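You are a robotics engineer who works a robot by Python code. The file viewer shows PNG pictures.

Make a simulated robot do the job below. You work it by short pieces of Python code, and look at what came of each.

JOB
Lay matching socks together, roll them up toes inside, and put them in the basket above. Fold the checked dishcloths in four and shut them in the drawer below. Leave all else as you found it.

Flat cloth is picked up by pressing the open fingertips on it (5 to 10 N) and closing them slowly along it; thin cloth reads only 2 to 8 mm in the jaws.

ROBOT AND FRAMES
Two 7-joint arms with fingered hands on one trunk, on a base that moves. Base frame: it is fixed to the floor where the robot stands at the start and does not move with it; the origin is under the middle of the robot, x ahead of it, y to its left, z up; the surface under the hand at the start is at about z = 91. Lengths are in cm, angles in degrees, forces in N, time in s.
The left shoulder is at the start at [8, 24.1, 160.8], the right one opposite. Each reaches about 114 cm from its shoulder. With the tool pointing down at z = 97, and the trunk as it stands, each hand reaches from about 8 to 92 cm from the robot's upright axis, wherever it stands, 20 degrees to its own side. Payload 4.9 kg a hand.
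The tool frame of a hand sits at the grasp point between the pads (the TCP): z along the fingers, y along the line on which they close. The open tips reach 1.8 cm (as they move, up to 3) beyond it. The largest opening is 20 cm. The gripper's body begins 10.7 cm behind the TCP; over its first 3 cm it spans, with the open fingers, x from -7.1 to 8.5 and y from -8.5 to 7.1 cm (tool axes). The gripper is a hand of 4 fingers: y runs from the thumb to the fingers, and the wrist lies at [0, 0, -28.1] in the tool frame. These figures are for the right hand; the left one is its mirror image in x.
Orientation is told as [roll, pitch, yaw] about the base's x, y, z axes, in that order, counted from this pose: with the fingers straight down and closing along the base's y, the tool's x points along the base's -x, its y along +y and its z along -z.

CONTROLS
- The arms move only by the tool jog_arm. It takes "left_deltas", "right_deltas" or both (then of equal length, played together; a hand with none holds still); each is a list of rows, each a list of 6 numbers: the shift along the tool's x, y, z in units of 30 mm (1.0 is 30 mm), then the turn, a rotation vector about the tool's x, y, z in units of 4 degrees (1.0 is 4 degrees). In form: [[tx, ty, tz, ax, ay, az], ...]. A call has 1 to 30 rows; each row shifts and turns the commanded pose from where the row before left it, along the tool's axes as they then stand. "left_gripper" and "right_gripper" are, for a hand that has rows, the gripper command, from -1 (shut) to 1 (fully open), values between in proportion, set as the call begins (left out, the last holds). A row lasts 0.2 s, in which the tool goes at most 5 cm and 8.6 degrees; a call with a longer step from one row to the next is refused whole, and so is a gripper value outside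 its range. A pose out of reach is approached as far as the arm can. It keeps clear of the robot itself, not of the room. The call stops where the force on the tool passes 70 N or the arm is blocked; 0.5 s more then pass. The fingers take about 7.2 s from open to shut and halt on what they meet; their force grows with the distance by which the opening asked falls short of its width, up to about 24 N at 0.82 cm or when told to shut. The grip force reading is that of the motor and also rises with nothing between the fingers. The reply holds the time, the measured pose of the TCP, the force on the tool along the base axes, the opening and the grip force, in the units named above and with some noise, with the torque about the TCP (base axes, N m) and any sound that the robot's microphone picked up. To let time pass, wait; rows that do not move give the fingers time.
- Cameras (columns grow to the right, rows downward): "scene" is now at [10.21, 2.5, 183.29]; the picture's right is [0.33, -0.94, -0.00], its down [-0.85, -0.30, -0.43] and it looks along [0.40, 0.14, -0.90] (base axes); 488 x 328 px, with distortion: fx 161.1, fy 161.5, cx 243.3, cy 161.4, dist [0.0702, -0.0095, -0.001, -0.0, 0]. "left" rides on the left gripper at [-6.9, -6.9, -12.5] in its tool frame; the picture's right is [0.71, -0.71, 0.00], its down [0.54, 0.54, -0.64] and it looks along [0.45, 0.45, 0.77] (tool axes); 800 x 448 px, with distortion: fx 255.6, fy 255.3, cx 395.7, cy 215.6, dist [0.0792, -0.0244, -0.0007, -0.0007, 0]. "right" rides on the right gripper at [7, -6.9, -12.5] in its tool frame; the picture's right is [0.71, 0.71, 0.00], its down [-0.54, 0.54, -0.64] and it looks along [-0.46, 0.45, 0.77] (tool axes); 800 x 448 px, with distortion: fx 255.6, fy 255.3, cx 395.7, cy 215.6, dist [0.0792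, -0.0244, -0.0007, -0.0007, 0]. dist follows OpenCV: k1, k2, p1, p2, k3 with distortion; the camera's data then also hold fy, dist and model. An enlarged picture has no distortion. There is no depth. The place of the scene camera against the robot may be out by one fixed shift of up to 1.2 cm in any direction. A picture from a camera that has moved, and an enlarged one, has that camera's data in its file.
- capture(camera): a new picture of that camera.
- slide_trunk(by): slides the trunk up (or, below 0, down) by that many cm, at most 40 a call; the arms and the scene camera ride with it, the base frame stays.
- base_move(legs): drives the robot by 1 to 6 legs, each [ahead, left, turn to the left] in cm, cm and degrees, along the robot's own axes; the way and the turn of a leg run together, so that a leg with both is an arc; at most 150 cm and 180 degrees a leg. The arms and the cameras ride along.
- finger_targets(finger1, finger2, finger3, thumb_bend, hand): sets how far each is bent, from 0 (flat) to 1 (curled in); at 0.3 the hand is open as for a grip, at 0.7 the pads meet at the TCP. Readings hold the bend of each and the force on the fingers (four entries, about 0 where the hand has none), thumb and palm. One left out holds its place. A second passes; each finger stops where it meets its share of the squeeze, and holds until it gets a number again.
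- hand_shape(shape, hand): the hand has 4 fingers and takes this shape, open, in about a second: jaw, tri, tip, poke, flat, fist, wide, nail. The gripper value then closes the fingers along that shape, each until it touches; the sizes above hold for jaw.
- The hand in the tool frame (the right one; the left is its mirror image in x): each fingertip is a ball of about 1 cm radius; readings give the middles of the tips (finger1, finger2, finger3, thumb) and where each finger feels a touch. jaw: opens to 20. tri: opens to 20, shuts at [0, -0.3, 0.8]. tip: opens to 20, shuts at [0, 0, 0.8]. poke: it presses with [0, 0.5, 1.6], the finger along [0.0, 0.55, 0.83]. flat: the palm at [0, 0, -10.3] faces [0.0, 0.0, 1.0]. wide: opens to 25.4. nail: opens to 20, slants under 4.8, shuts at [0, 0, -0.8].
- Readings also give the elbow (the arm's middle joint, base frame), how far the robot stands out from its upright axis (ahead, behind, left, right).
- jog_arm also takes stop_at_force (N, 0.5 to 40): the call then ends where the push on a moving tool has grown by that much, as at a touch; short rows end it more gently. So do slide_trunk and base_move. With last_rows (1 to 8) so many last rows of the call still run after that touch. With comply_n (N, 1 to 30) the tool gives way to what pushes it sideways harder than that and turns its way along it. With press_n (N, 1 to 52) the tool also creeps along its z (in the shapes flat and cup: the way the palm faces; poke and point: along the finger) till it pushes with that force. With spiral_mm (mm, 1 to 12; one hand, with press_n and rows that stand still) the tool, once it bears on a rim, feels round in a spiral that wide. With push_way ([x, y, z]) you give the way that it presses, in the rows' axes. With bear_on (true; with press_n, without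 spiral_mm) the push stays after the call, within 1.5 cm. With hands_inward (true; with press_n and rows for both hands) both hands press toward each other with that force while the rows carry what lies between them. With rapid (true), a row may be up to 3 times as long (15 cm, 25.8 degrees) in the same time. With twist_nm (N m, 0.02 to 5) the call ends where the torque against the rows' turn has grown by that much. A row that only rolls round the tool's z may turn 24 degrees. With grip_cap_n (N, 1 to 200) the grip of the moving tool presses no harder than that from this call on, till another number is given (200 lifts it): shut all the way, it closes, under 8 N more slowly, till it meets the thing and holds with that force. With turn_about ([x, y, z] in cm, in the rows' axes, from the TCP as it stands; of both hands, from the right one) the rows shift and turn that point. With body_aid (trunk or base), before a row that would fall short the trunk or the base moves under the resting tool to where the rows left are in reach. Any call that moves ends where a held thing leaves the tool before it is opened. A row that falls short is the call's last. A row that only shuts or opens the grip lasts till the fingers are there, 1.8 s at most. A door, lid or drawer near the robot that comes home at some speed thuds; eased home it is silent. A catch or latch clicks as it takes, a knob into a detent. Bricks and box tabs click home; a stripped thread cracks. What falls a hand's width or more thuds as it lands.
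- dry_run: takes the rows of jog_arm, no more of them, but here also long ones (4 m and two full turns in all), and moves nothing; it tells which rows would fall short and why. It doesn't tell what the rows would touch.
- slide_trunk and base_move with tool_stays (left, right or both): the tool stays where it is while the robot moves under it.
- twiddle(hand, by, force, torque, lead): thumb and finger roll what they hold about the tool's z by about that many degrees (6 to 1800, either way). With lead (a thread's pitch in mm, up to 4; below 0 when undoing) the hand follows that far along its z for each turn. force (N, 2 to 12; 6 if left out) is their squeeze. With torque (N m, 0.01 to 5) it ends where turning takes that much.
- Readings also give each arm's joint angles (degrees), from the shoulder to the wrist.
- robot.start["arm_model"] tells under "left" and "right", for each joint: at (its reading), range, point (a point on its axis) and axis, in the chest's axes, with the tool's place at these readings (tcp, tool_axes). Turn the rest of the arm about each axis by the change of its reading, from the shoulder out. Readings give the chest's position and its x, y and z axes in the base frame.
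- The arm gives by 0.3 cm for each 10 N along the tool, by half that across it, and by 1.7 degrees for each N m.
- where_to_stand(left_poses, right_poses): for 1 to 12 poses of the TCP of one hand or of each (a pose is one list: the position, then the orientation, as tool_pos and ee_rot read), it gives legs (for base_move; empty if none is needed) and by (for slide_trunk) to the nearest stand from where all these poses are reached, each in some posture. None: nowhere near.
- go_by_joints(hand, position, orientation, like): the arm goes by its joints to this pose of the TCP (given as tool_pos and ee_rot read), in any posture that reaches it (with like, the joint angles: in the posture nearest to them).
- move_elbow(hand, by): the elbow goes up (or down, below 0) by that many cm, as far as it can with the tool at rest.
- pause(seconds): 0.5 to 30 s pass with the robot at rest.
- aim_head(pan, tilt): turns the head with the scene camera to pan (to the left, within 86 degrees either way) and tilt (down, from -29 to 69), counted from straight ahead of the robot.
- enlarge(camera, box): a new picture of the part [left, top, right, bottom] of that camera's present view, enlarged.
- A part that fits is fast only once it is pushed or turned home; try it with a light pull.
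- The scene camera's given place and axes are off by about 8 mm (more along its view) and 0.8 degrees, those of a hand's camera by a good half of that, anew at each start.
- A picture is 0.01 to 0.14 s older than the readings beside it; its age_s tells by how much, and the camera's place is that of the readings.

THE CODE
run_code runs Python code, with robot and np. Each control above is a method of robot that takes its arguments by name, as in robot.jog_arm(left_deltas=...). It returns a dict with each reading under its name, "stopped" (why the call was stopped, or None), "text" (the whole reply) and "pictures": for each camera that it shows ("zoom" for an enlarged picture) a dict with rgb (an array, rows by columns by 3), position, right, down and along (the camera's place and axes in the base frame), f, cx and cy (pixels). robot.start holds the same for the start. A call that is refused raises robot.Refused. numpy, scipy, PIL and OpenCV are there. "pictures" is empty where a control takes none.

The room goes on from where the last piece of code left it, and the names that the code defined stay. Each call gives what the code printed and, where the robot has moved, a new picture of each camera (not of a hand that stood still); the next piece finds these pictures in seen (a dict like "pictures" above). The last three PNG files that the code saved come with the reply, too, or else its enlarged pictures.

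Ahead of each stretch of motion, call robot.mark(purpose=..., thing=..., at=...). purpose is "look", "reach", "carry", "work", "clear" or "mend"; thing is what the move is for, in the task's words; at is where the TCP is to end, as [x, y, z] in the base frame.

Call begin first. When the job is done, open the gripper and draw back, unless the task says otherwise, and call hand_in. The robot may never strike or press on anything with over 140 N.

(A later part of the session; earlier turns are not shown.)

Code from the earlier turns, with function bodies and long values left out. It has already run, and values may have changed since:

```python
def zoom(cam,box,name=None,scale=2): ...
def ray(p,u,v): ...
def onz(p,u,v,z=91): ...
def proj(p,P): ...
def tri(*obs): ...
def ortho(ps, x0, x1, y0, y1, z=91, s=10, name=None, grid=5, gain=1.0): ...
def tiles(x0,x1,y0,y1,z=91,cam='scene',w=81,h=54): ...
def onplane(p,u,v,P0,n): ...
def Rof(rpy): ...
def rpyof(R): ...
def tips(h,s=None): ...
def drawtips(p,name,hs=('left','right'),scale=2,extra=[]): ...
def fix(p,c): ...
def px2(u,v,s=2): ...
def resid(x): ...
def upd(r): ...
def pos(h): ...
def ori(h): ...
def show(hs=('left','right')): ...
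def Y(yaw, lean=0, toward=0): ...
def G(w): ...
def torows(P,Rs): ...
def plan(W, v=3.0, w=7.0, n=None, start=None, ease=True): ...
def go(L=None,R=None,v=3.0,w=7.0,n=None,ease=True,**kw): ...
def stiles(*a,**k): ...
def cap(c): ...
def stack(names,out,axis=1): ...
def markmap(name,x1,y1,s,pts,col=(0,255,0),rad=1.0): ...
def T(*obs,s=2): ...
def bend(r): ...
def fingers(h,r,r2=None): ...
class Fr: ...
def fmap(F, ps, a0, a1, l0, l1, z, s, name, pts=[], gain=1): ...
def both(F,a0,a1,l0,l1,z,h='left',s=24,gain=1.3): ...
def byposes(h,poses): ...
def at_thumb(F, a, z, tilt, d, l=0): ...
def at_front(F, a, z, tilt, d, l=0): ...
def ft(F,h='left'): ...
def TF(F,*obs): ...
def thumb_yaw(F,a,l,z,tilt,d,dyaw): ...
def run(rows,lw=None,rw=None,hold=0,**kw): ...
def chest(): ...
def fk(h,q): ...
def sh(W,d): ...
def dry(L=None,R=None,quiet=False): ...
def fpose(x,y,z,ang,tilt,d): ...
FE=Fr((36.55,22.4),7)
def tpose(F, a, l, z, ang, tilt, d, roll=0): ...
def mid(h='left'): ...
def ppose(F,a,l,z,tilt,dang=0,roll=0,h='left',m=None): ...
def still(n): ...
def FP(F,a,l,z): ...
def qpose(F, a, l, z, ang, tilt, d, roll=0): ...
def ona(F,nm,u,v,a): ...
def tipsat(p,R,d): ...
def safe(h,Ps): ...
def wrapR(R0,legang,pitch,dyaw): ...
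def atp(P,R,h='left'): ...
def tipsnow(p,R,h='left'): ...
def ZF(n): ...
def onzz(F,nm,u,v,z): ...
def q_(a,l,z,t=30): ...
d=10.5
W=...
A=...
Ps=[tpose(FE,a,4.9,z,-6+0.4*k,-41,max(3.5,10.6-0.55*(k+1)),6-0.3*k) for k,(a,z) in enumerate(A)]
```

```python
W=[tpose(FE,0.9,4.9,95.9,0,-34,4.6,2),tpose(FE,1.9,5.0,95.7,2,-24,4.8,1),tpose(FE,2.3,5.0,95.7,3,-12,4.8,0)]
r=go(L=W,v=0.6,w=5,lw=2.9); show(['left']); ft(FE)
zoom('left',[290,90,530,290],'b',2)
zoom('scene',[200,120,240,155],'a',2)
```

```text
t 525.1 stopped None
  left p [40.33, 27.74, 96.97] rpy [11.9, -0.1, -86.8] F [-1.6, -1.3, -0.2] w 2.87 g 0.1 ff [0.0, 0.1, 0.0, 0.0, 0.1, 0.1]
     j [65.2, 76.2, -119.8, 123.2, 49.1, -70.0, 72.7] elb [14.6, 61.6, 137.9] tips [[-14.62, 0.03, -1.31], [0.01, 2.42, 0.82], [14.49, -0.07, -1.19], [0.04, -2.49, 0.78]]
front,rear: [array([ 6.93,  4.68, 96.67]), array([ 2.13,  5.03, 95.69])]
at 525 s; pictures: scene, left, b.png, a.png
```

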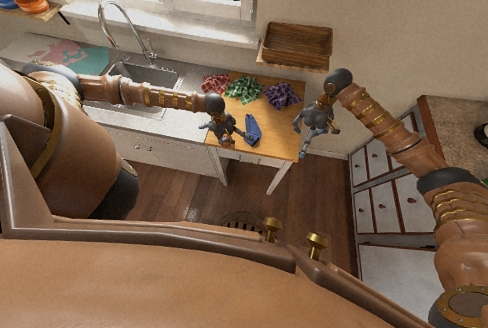

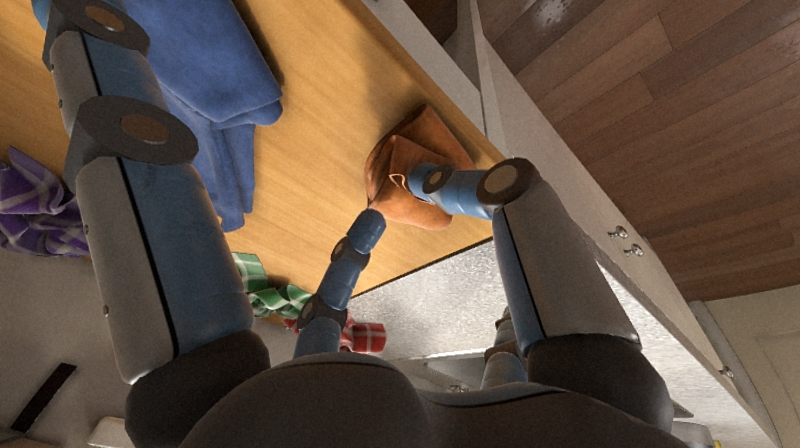

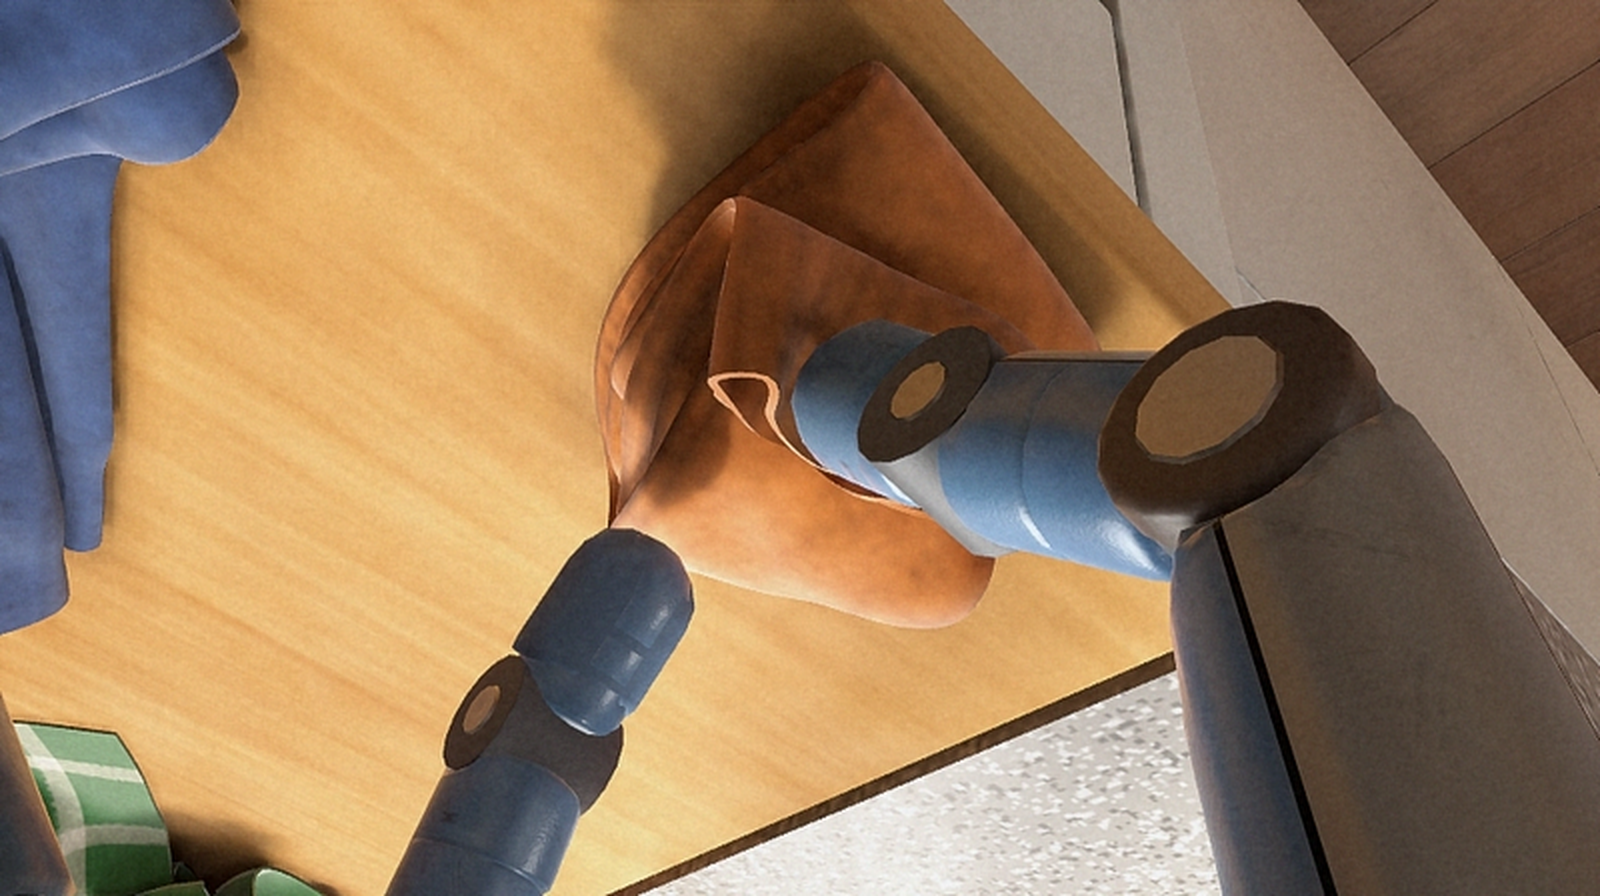

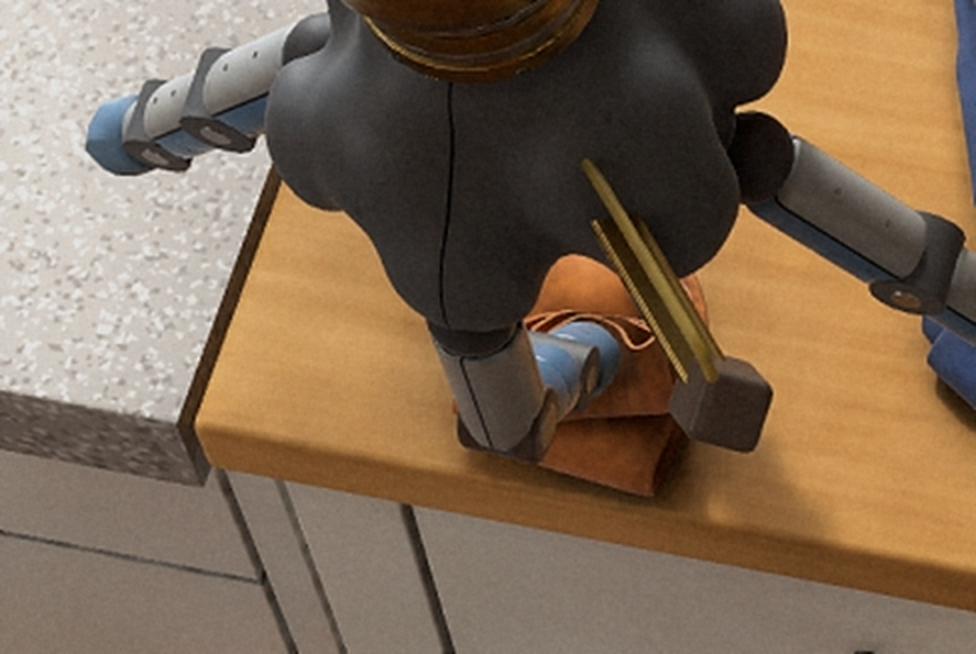

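```python
Ps=[tpose(FE,2.2,5.1,z,3,-9,dk,0) for z,dk in [(95.55,4.5),(95.45,3.95),(95.4,3.4),(95.4,2.9)]]
r=run(safe('left',Ps),lw=1.0); 
r=robot.finger_targets(hand='left',finger1=0,finger3=0,finger2=0.73,thumb_bend=0.73); upd(r); show(['left']); ft(FE)
zoom('left',[290,90,530,290],'b',2)
zoom('scene',[200,120,240,155],'a',2)
```

```text
max step 0.3201158766734221 2.9087800889823567
t 527.7 stopped None
  left p [39.46, 27.73, 96.39] rpy [9.1, -0.1, -86.9] F [-0.5, -1.2, -0.5] w 13.81 g 0.0 ff [0.0, 0.0, 0.0, 0.0, 0.0, 0.1]
     j [64.8, 76.1, -119.8, 122.2, 52.3, -70.4, 71.2] elb [14.8, 61.4, 137.8] tips [[-15.13, -0.03, -1.75], [-0.04, 0.97, 0.76], [13.48, -0.04, -0.18], [-0.01, -0.71, 0.55]]
front,rear: [array([ 4.61,  4.82, 95.79]), array([ 2.92,  4.97, 95.73])]
at 528 s; pictures: scene, left, b.png, a.png
```

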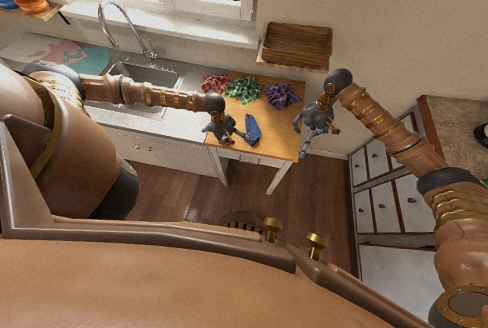

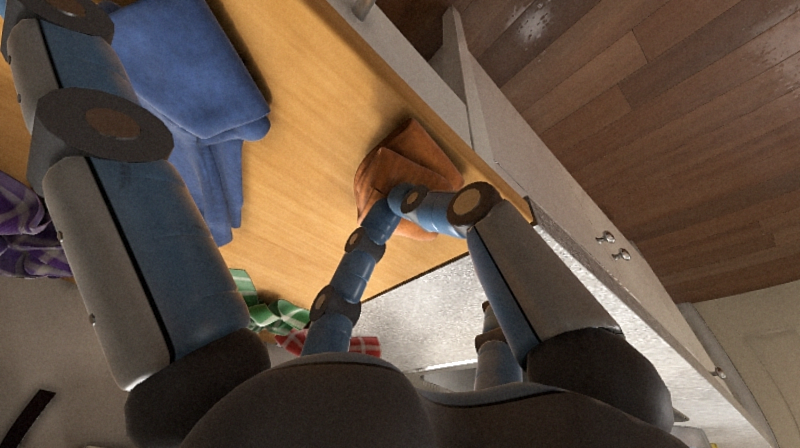

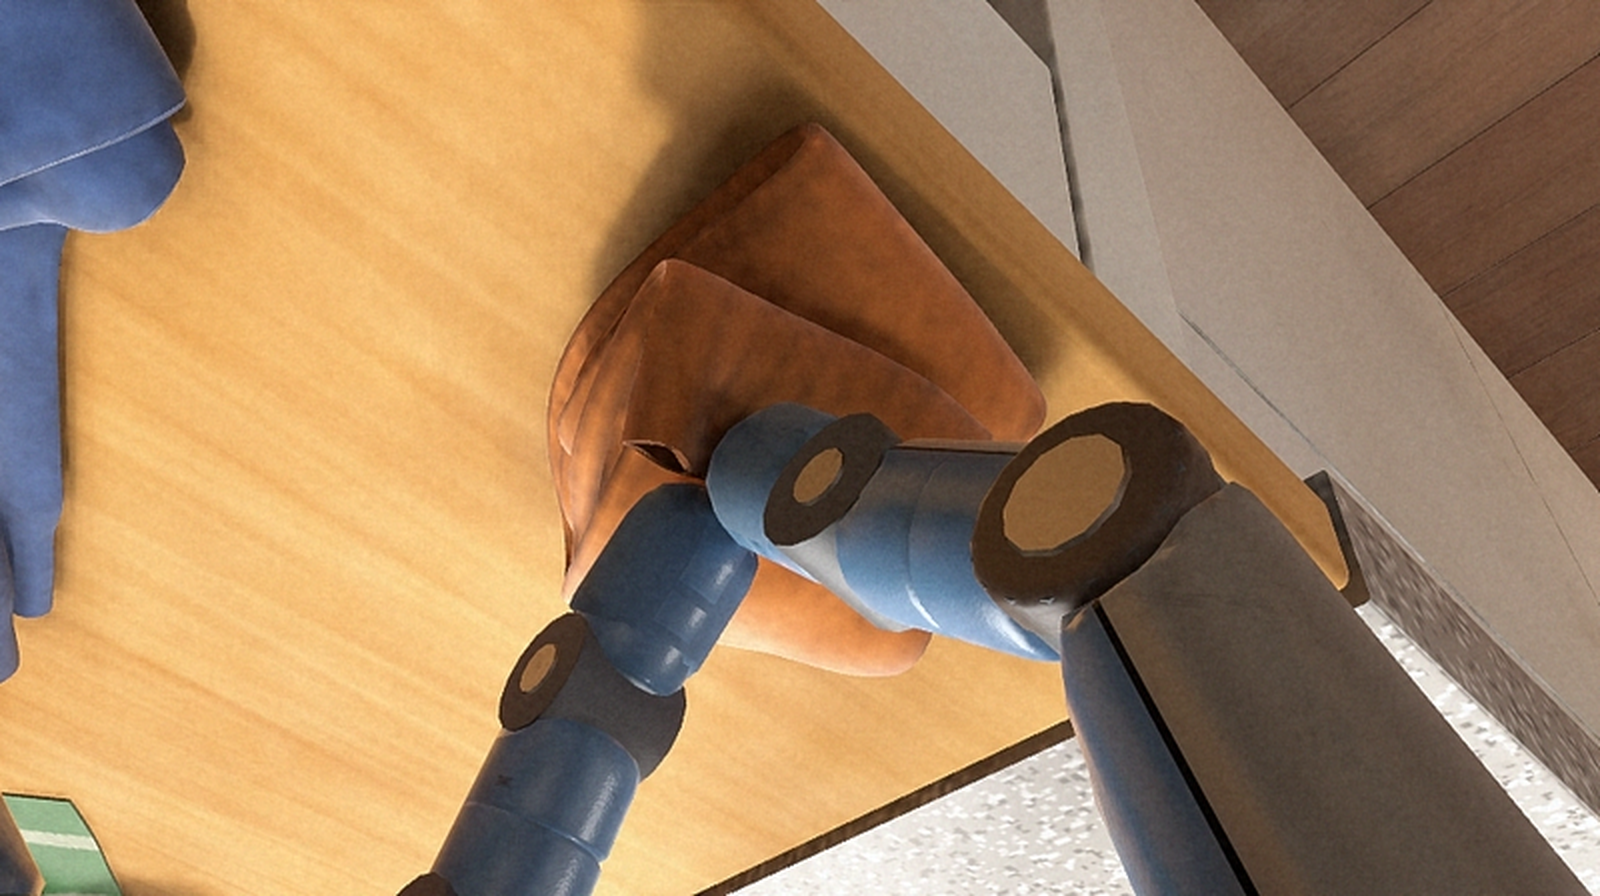

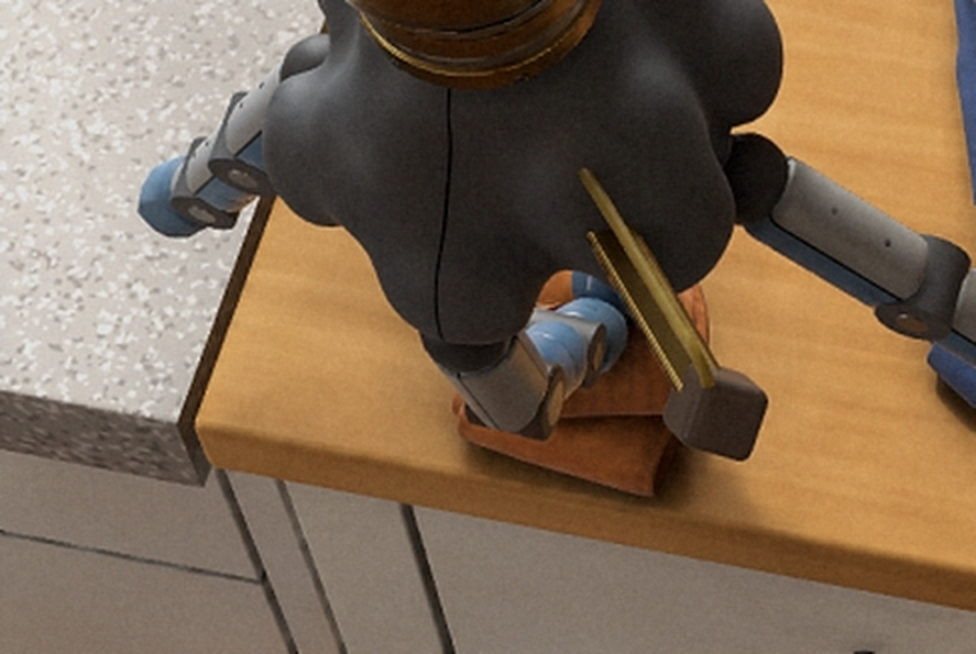

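```python
Ps=[tpose(FE,a,5.1,z,3,-6,dk,0) for a,z,dk in [(2.5,95.6,2.3),(2.2,95.5,2.9),(1.9,95.3,3.4),(1.7,95.0,4.0),(1.6,94.7,4.5),(1.6,94.4,4.6)]]
r=run(safe('left',Ps),lw=2.7); show(['left']); ft(FE)
zoom('left',[290,90,530,290],'b',2)
zoom('scene',[200,120,240,155],'a',2)
```

```text
max step 0.3117944290859996 3.103310517872462
t 529.6 stopped None
  left p [39.72, 27.76, 95.45] rpy [6.0, -0.2, -87.4] F [-1.0, -0.4, 1.8] w 2.68 g 0.0 ff [0.0, 0.0, 0.0, 0.0, 0.0, 0.1]
     j [63.3, 76.2, -119.6, 119.0, 56.4, -69.8, 68.4] elb [15.9, 60.8, 138.0] tips [[-14.58, 0.06, -1.29], [-0.02, 2.35, 0.74], [14.62, -0.03, -1.39], [-0.02, -2.38, 0.73]]
front,rear: [array([ 6.21,  4.73, 94.96]), array([ 1.51,  5.09, 94.48])]
at 530 s; pictures: scene, left, b.png, a.png
```

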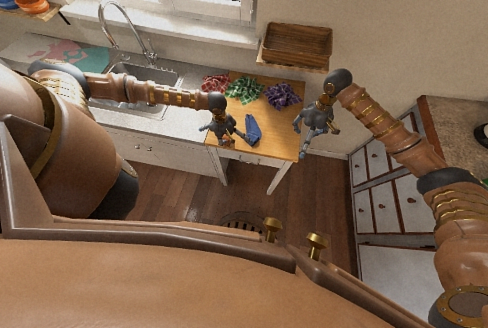

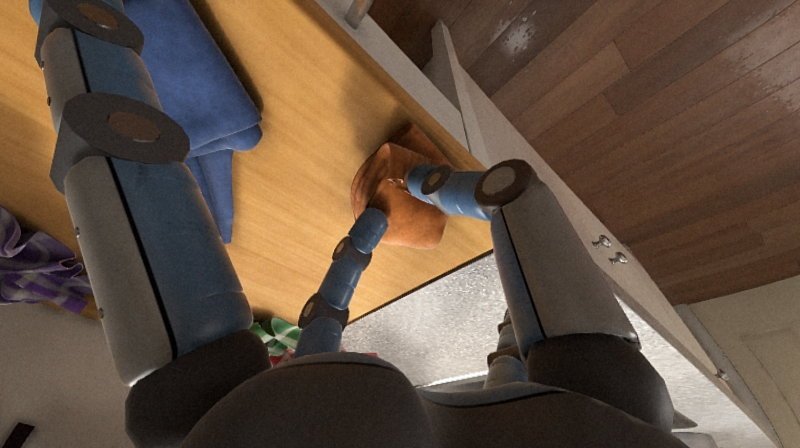

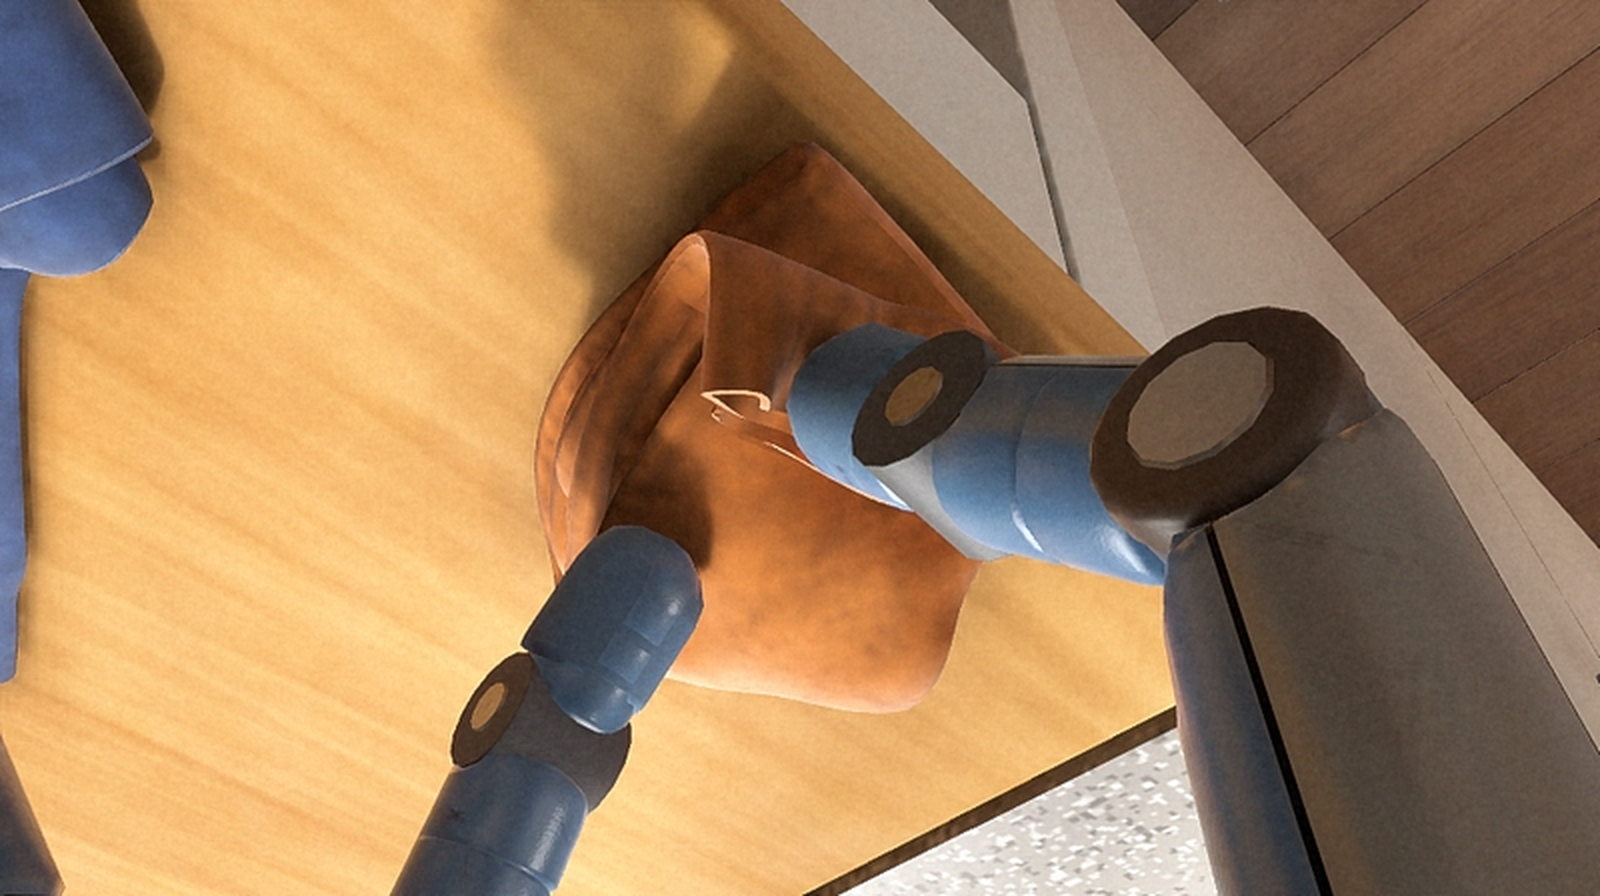

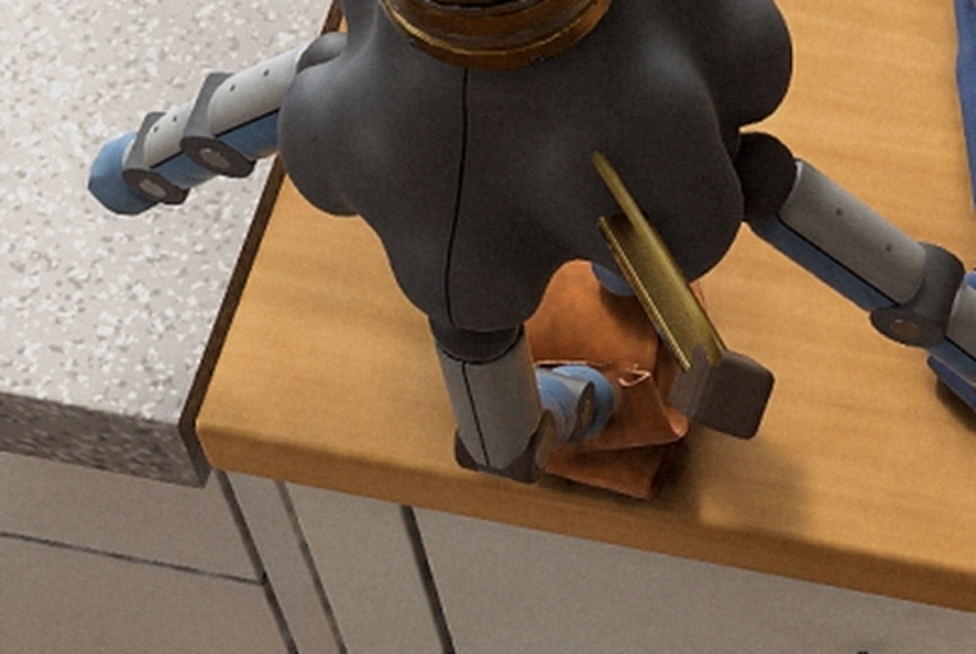

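```python
d=4.7
W=[tpose(FE,1.6,5.1,96.9,3,-6,d,0),tpose(FE,-0.9,5.1,96.7,3,-12,5.8,0),tpose(FE,-1.2,5.1,94.2,3,-14,6.6,0)]
r=go(L=W,v=0.9,lw=4.7); show(['left']); ft(FE)
zoom('left',[290,90,530,290],'b',2)
zoom('scene',[200,120,240,155],'a',2)
```

```text
t 532.4 stopped None
  left p [37.7, 27.5, 95.71] rpy [13.9, 0.1, -86.8] F [-0.4, -0.5, 0.6] w 4.73 g 0.1 ff [0.1, 0.1, 0.0, 0.1, 0.1, 0.1]
     j [67.3, 74.9, -123.7, 126.4, 42.4, -70.1, 76.1] elb [12.9, 62.0, 136.8] tips [[-14.58, 0.06, -1.29], [0.01, 3.32, 0.79], [14.62, -0.03, -1.39], [-0.04, -3.38, 0.72]]
front,rear: [array([ 5.17,  4.71, 95.74]), array([-1.34,  5.09, 94.2 ])]
at 532 s; pictures: scene, left, b.png, a.png
```

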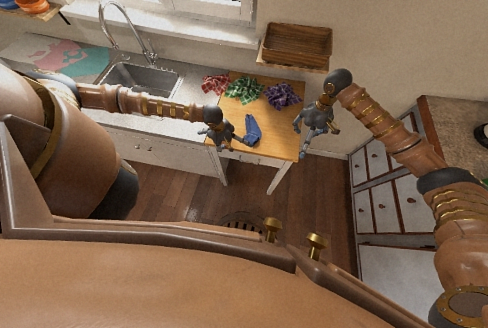

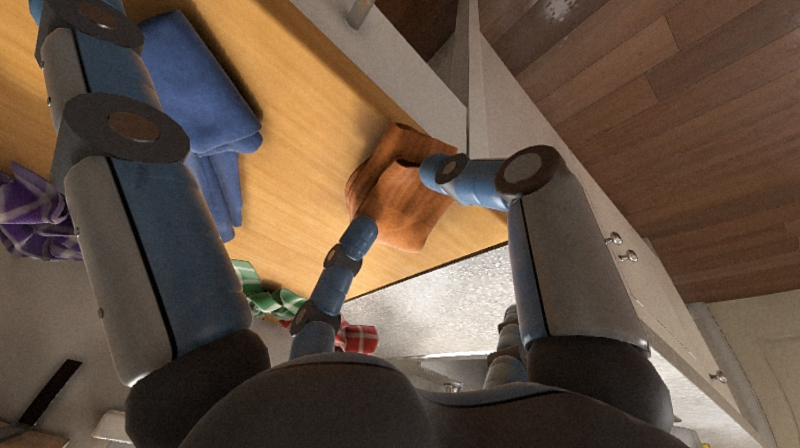

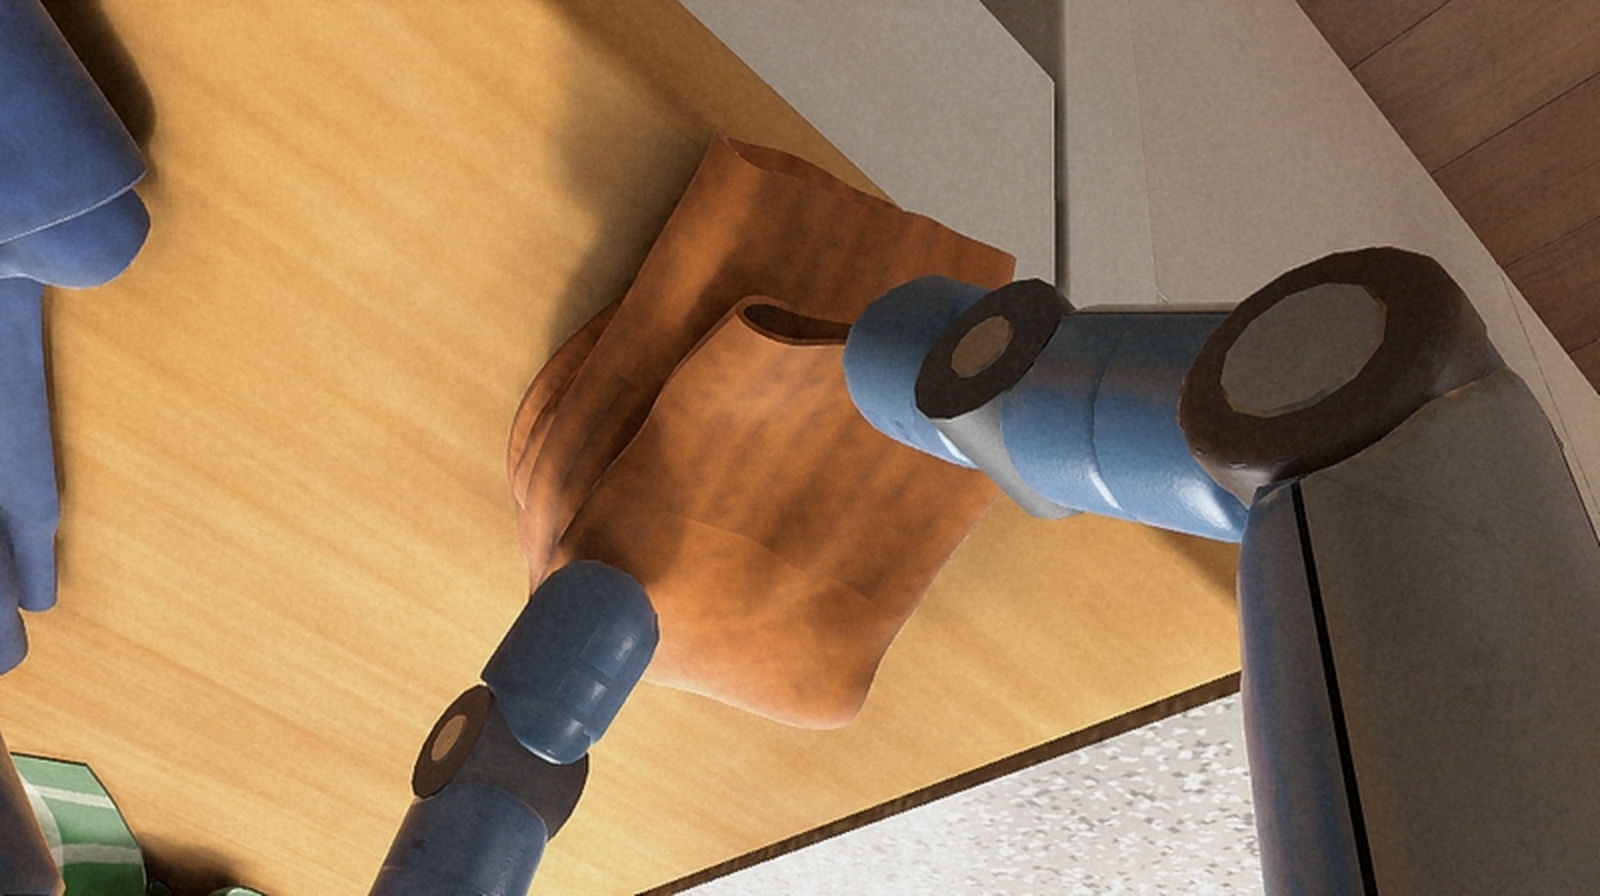

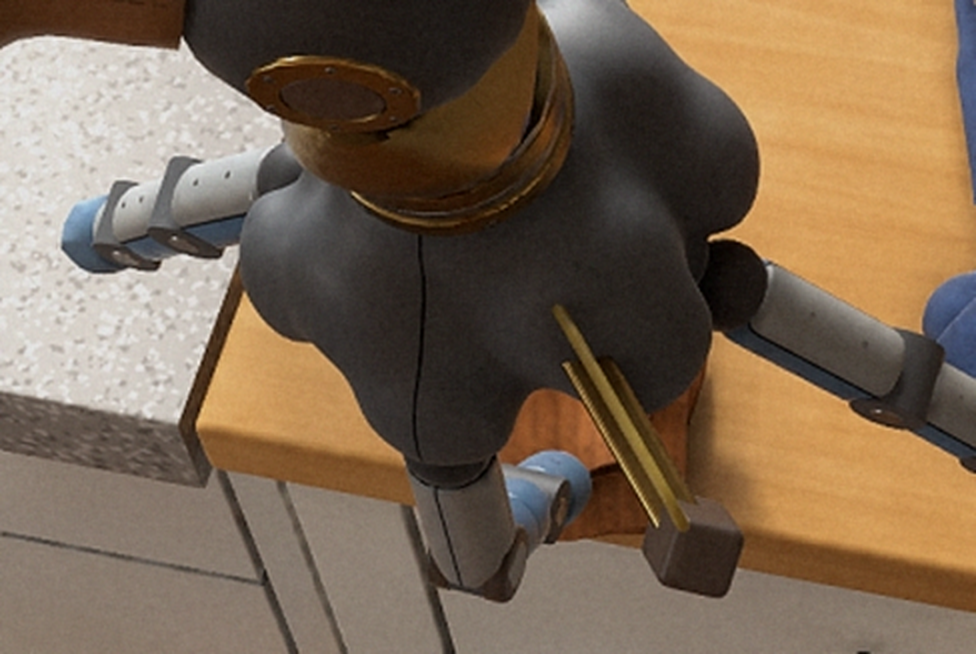

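```python
d=7.4
W=[qpose(FE,3.0,4.9,96.6,1,-16,d,2),qpose(FE,1.5,4.9,96.2,-1,-30,d,4),qpose(FE,1.4,4.9,95.2,-2,-42,d,5),qpose(FE,1.5,4.9,94.3,-2,-42,d,5)]
for P in W: print(tipsat(*P,d).tolist())
if dry(L=W):
    r=go(L=W,v=1.2,w=6,lw=d-1.9); show(['left']); ft(FE)
zoom('left',[290,90,530,290],'b',2)
zoom('scene',[200,120,240,155],'a',2)
```

```text
[[-2.7, -9.2, 97.2], [3.0, 4.9, 96.6], [0.4, 19.8, 98.1], [-4.1, 5.7, 94.6]]
[[-4.8, -8.9, 95.2], [1.5, 4.9, 96.2], [-0.7, 19.9, 97.2], [-4.8, 6.0, 92.5]]
[[-5.0, -8.7, 93.1], [1.4, 4.9, 95.2], [-0.4, 20.0, 95.6], [-4.0, 6.2, 90.3]]
[[-4.9, -8.7, 92.2], [1.5, 4.9, 94.3], [-0.3, 20.0, 94.7], [-3.9, 6.2, 89.4]]
every row is in reach
t 534.6 stopped None
  left p [34.19, 27.72, 92.42] rpy [42.1, 5.4, -92.1] F [-0.8, -1.3, -0.1] w 5.51 g 0.0 ff [0.0, 0.0, 0.0, 0.0, 0.1, 0.1]
     j [78.5, 66.9, -147.0, 131.1, -13.4, -69.4, 87.7] elb [3.5, 62.6, 129.9] tips [[-14.58, 0.06, -1.29], [0.03, 3.69, 0.83], [14.62, -0.03, -1.39], [0.0, -3.73, 0.85]]
front,rear: [array([ 1.54,  4.9 , 94.27]), array([-3.82,  6.21, 89.3 ])]
at 535 s; pictures: scene, left, b.png, a.png
```

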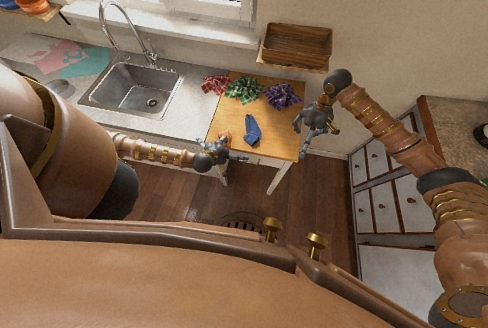

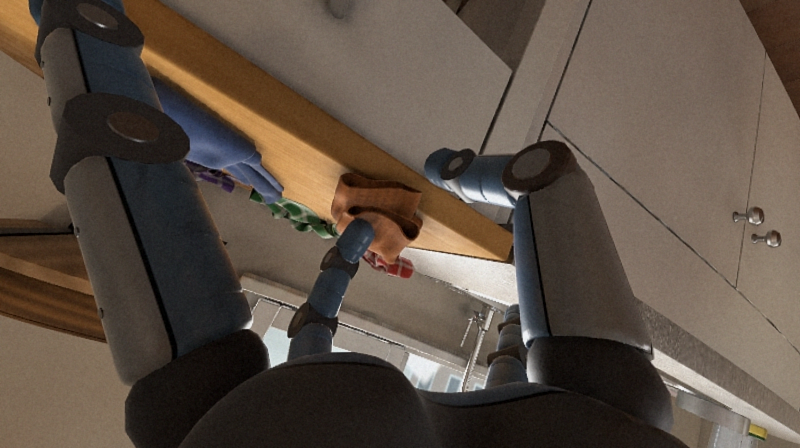

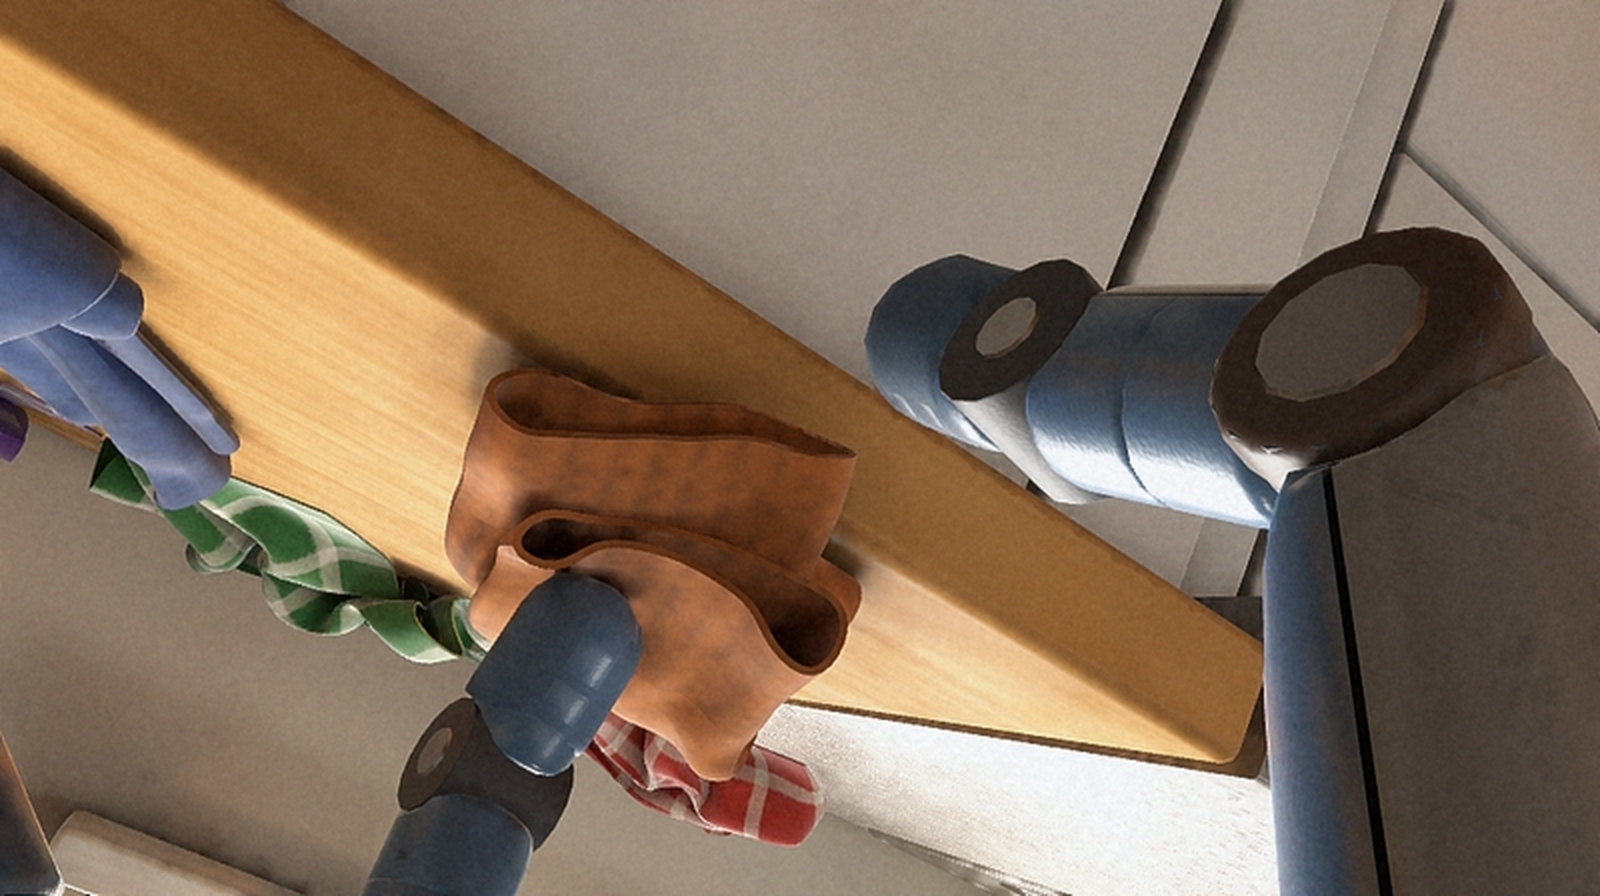

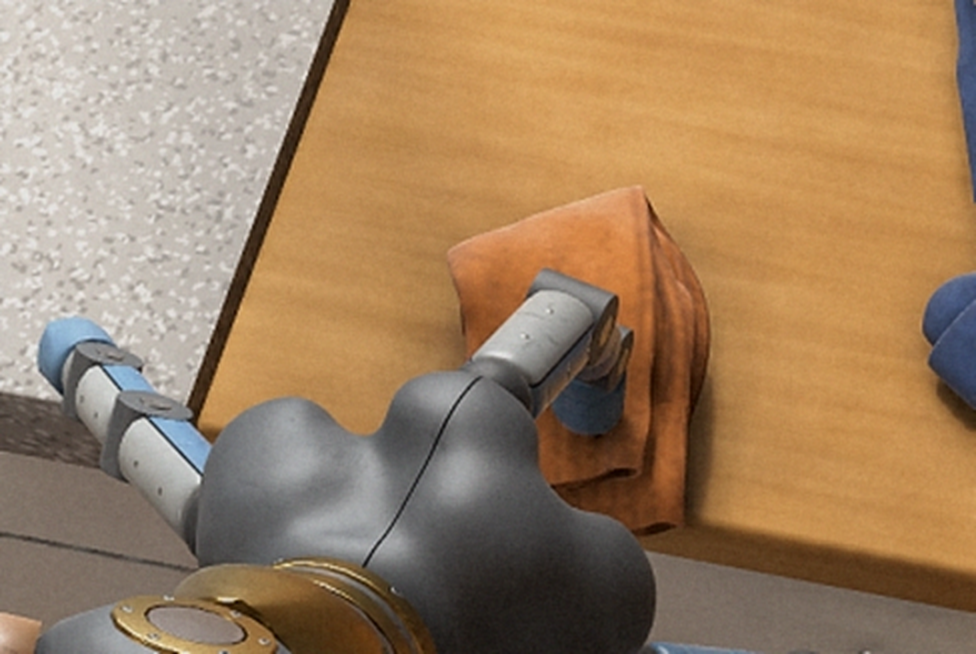

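```python
print(TF(FE,('b',517,540),('a',640,472)),TF(FE,('b',488,388),('a',682,525)))
print([ona(FE,'b',855,455,a).round(1).tolist() for a in (-2.5,-2,-1.5)],[ona(FE,'b',835,655,a).round(1).tolist() for a in (-1.5,-1,-.5)],[ona(FE,'b',858,590,a).round(1).tolist() for a in (0,.5,1)])
```

```text
(array([-0.23,  2.94, 93.73]), [0.35, 0.35]) (array([-0.86,  1.59, 92.19]), [0.33, 0.33])
[[-2.5, 6.5, 90.9], [-2.0, 6.7, 90.7], [-1.5, 6.9, 90.6]] [[-1.5, 7.9, 93.3], [-1.0, 8.1, 93.2], [-0.5, 8.4, 93.1]] [[-0.0, 8.6, 91.9], [0.5, 8.8, 91.8], [1.0, 9.1, 91.6]]
at 535 s; pictures: none, as the robot has not moved
```

```python
Ps=[qpose(FE,1.55+0.03*k,4.9,94.27+0.03*k,-2,-42,max(3.0,7.4-0.55*(k+1)),5) for k in range(8)]
r=run(safe('left',Ps),lw=1.1); show(['left']); ft(FE)
zoom('left',[290,90,530,290],'b',2)
```

```text
max step 0.3168344004558867 0.42639485402155425
t 536.8 stopped None
  left p [36.09, 27.64, 94.07] rpy [42.2, 4.9, -92.0] F [-0.2, -1.4, -1.6] w 1.33 g 0.0 ff [0.0, 0.0, 0.1, 0.0, 0.1, 0.0]
     j [77.5, 67.9, -143.6, 131.7, -9.9, -69.1, 86.6] elb [4.4, 62.8, 130.8] tips [[-13.86, -0.02, -0.71], [-0.04, 1.21, 0.64], [14.2, -0.01, -0.87], [0.06, -1.25, 0.57]]
front,rear: [array([ 1.48,  4.98, 94.4 ]), array([-0.33,  5.51, 92.82])]
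at 537 s; pictures: scene, left, b.png
```

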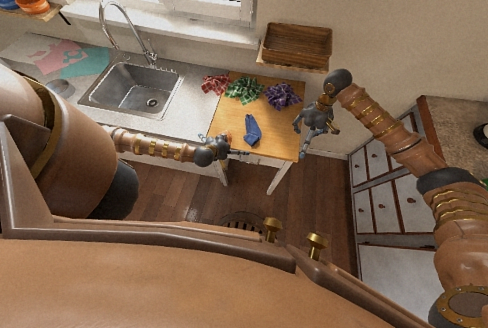

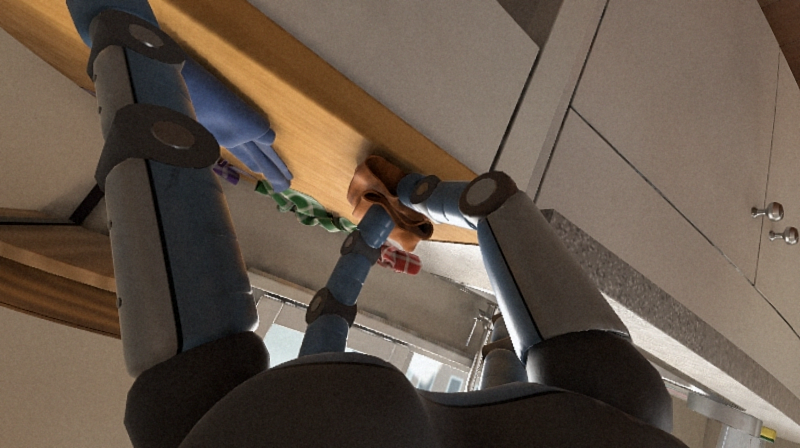

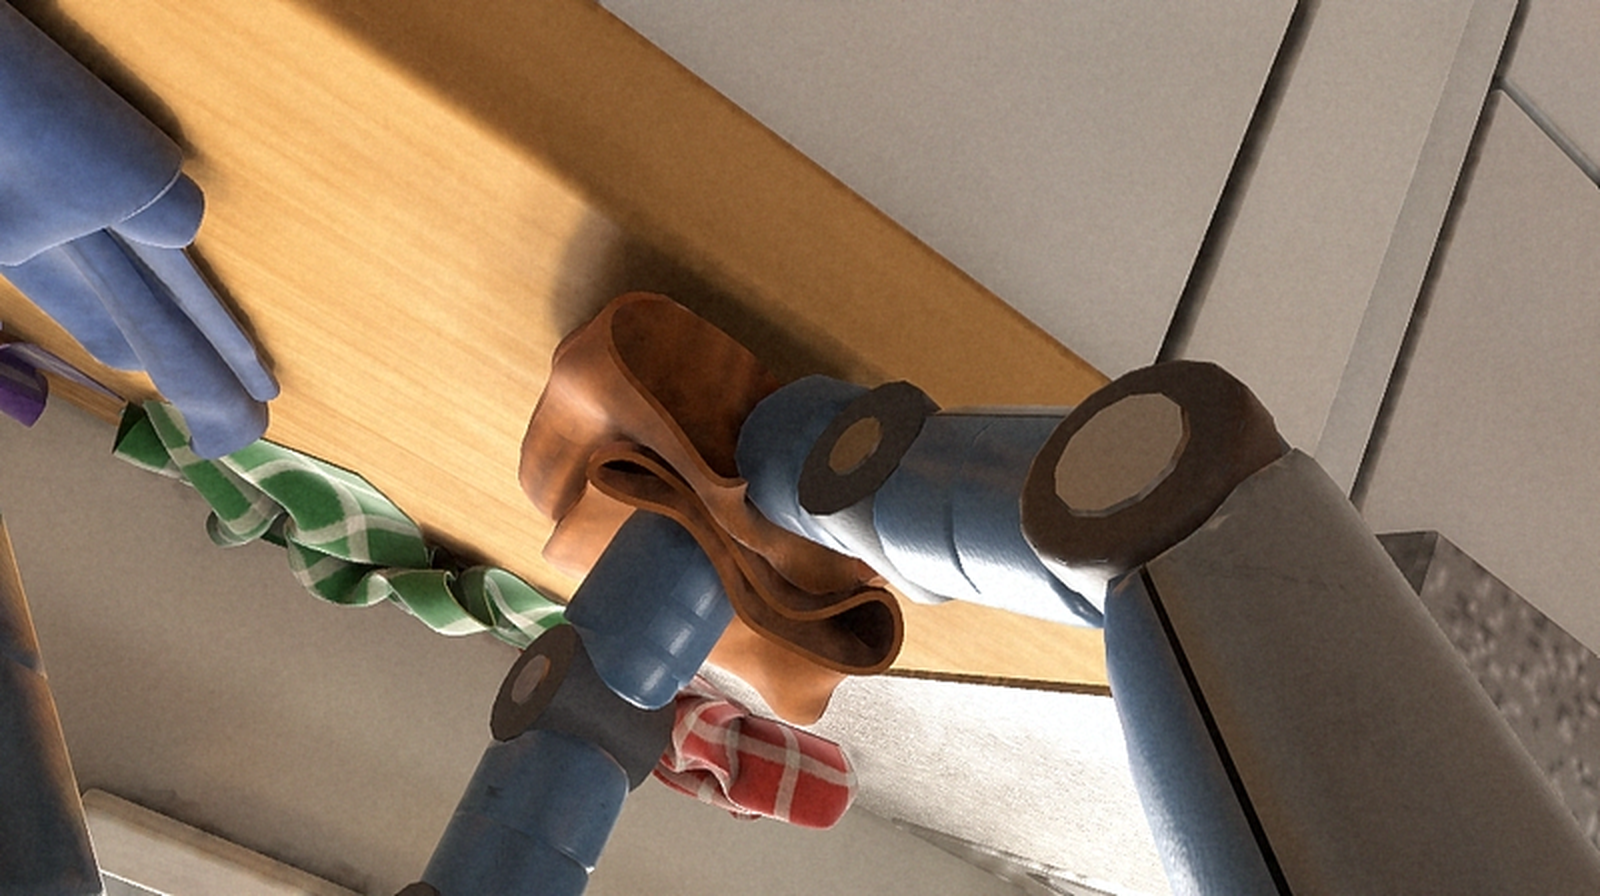

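```python
r=robot.finger_targets(hand='left',finger1=0,finger3=0,finger2=0.74,thumb_bend=0.74); upd(r); show(['left']); ft(FE)
W=[ppose(FE,1.3,5.4,97,-32,-5,3),ppose(FE,4.2,6.2,100.3,-15,3,0),ppose(FE,7.0,7.0,103,0,10,0)]
robot.mark(purpose='mend',thing='orange socks: let the pair unroll',at=[float(x) for x in FP(FE,-2,6.5,114)])
r=go(L=W,v=1.4,w=6); show(['left'])
zoom('left',[290,60,530,290],'b',2)
zoom('scene',[200,114,245,155],'a',2)
```

```text
t 538.3 stopped None
  left p [36.09, 27.65, 94.07] rpy [42.2, 4.8, -92.0] F [-0.4, -1.5, -1.6] w 13.62 g 0.0 ff [0.1, 0.0, 0.0, 0.0, 0.0, 0.1]
     j [77.5, 67.8, -143.6, 131.7, -10.0, -69.1, 86.6] elb [4.4, 62.8, 130.8] tips [[-14.92, 0.05, -1.51], [0.0, 1.25, 0.8], [13.25, 0.03, -0.3], [-0.02, -0.79, 0.67]]
front,rear: [array([ 1.63,  5.02, 94.32]), array([ 0.06,  5.35, 93.04])]
t 541.1 stopped None
  left p [42.44, 30.15, 103.75] rpy [-0.2, 0.0, -72.9] F [-2.1, -0.6, 0.0] w 13.76 g 0.1 ff [0.0, 0.0, 0.0, 0.0, 0.1, 0.0]
     j [63.8, 78.5, -107.4, 116.5, 71.7, -79.9, 73.2] elb [16.1, 61.4, 140.5] tips [[-14.93, 0.04, -1.8], [0.0, 1.25, 0.8], [13.81, -0.02, -0.77], [-0.02, -0.79, 0.67]]
at 541 s; pictures: scene, left, b.png, a.png
```

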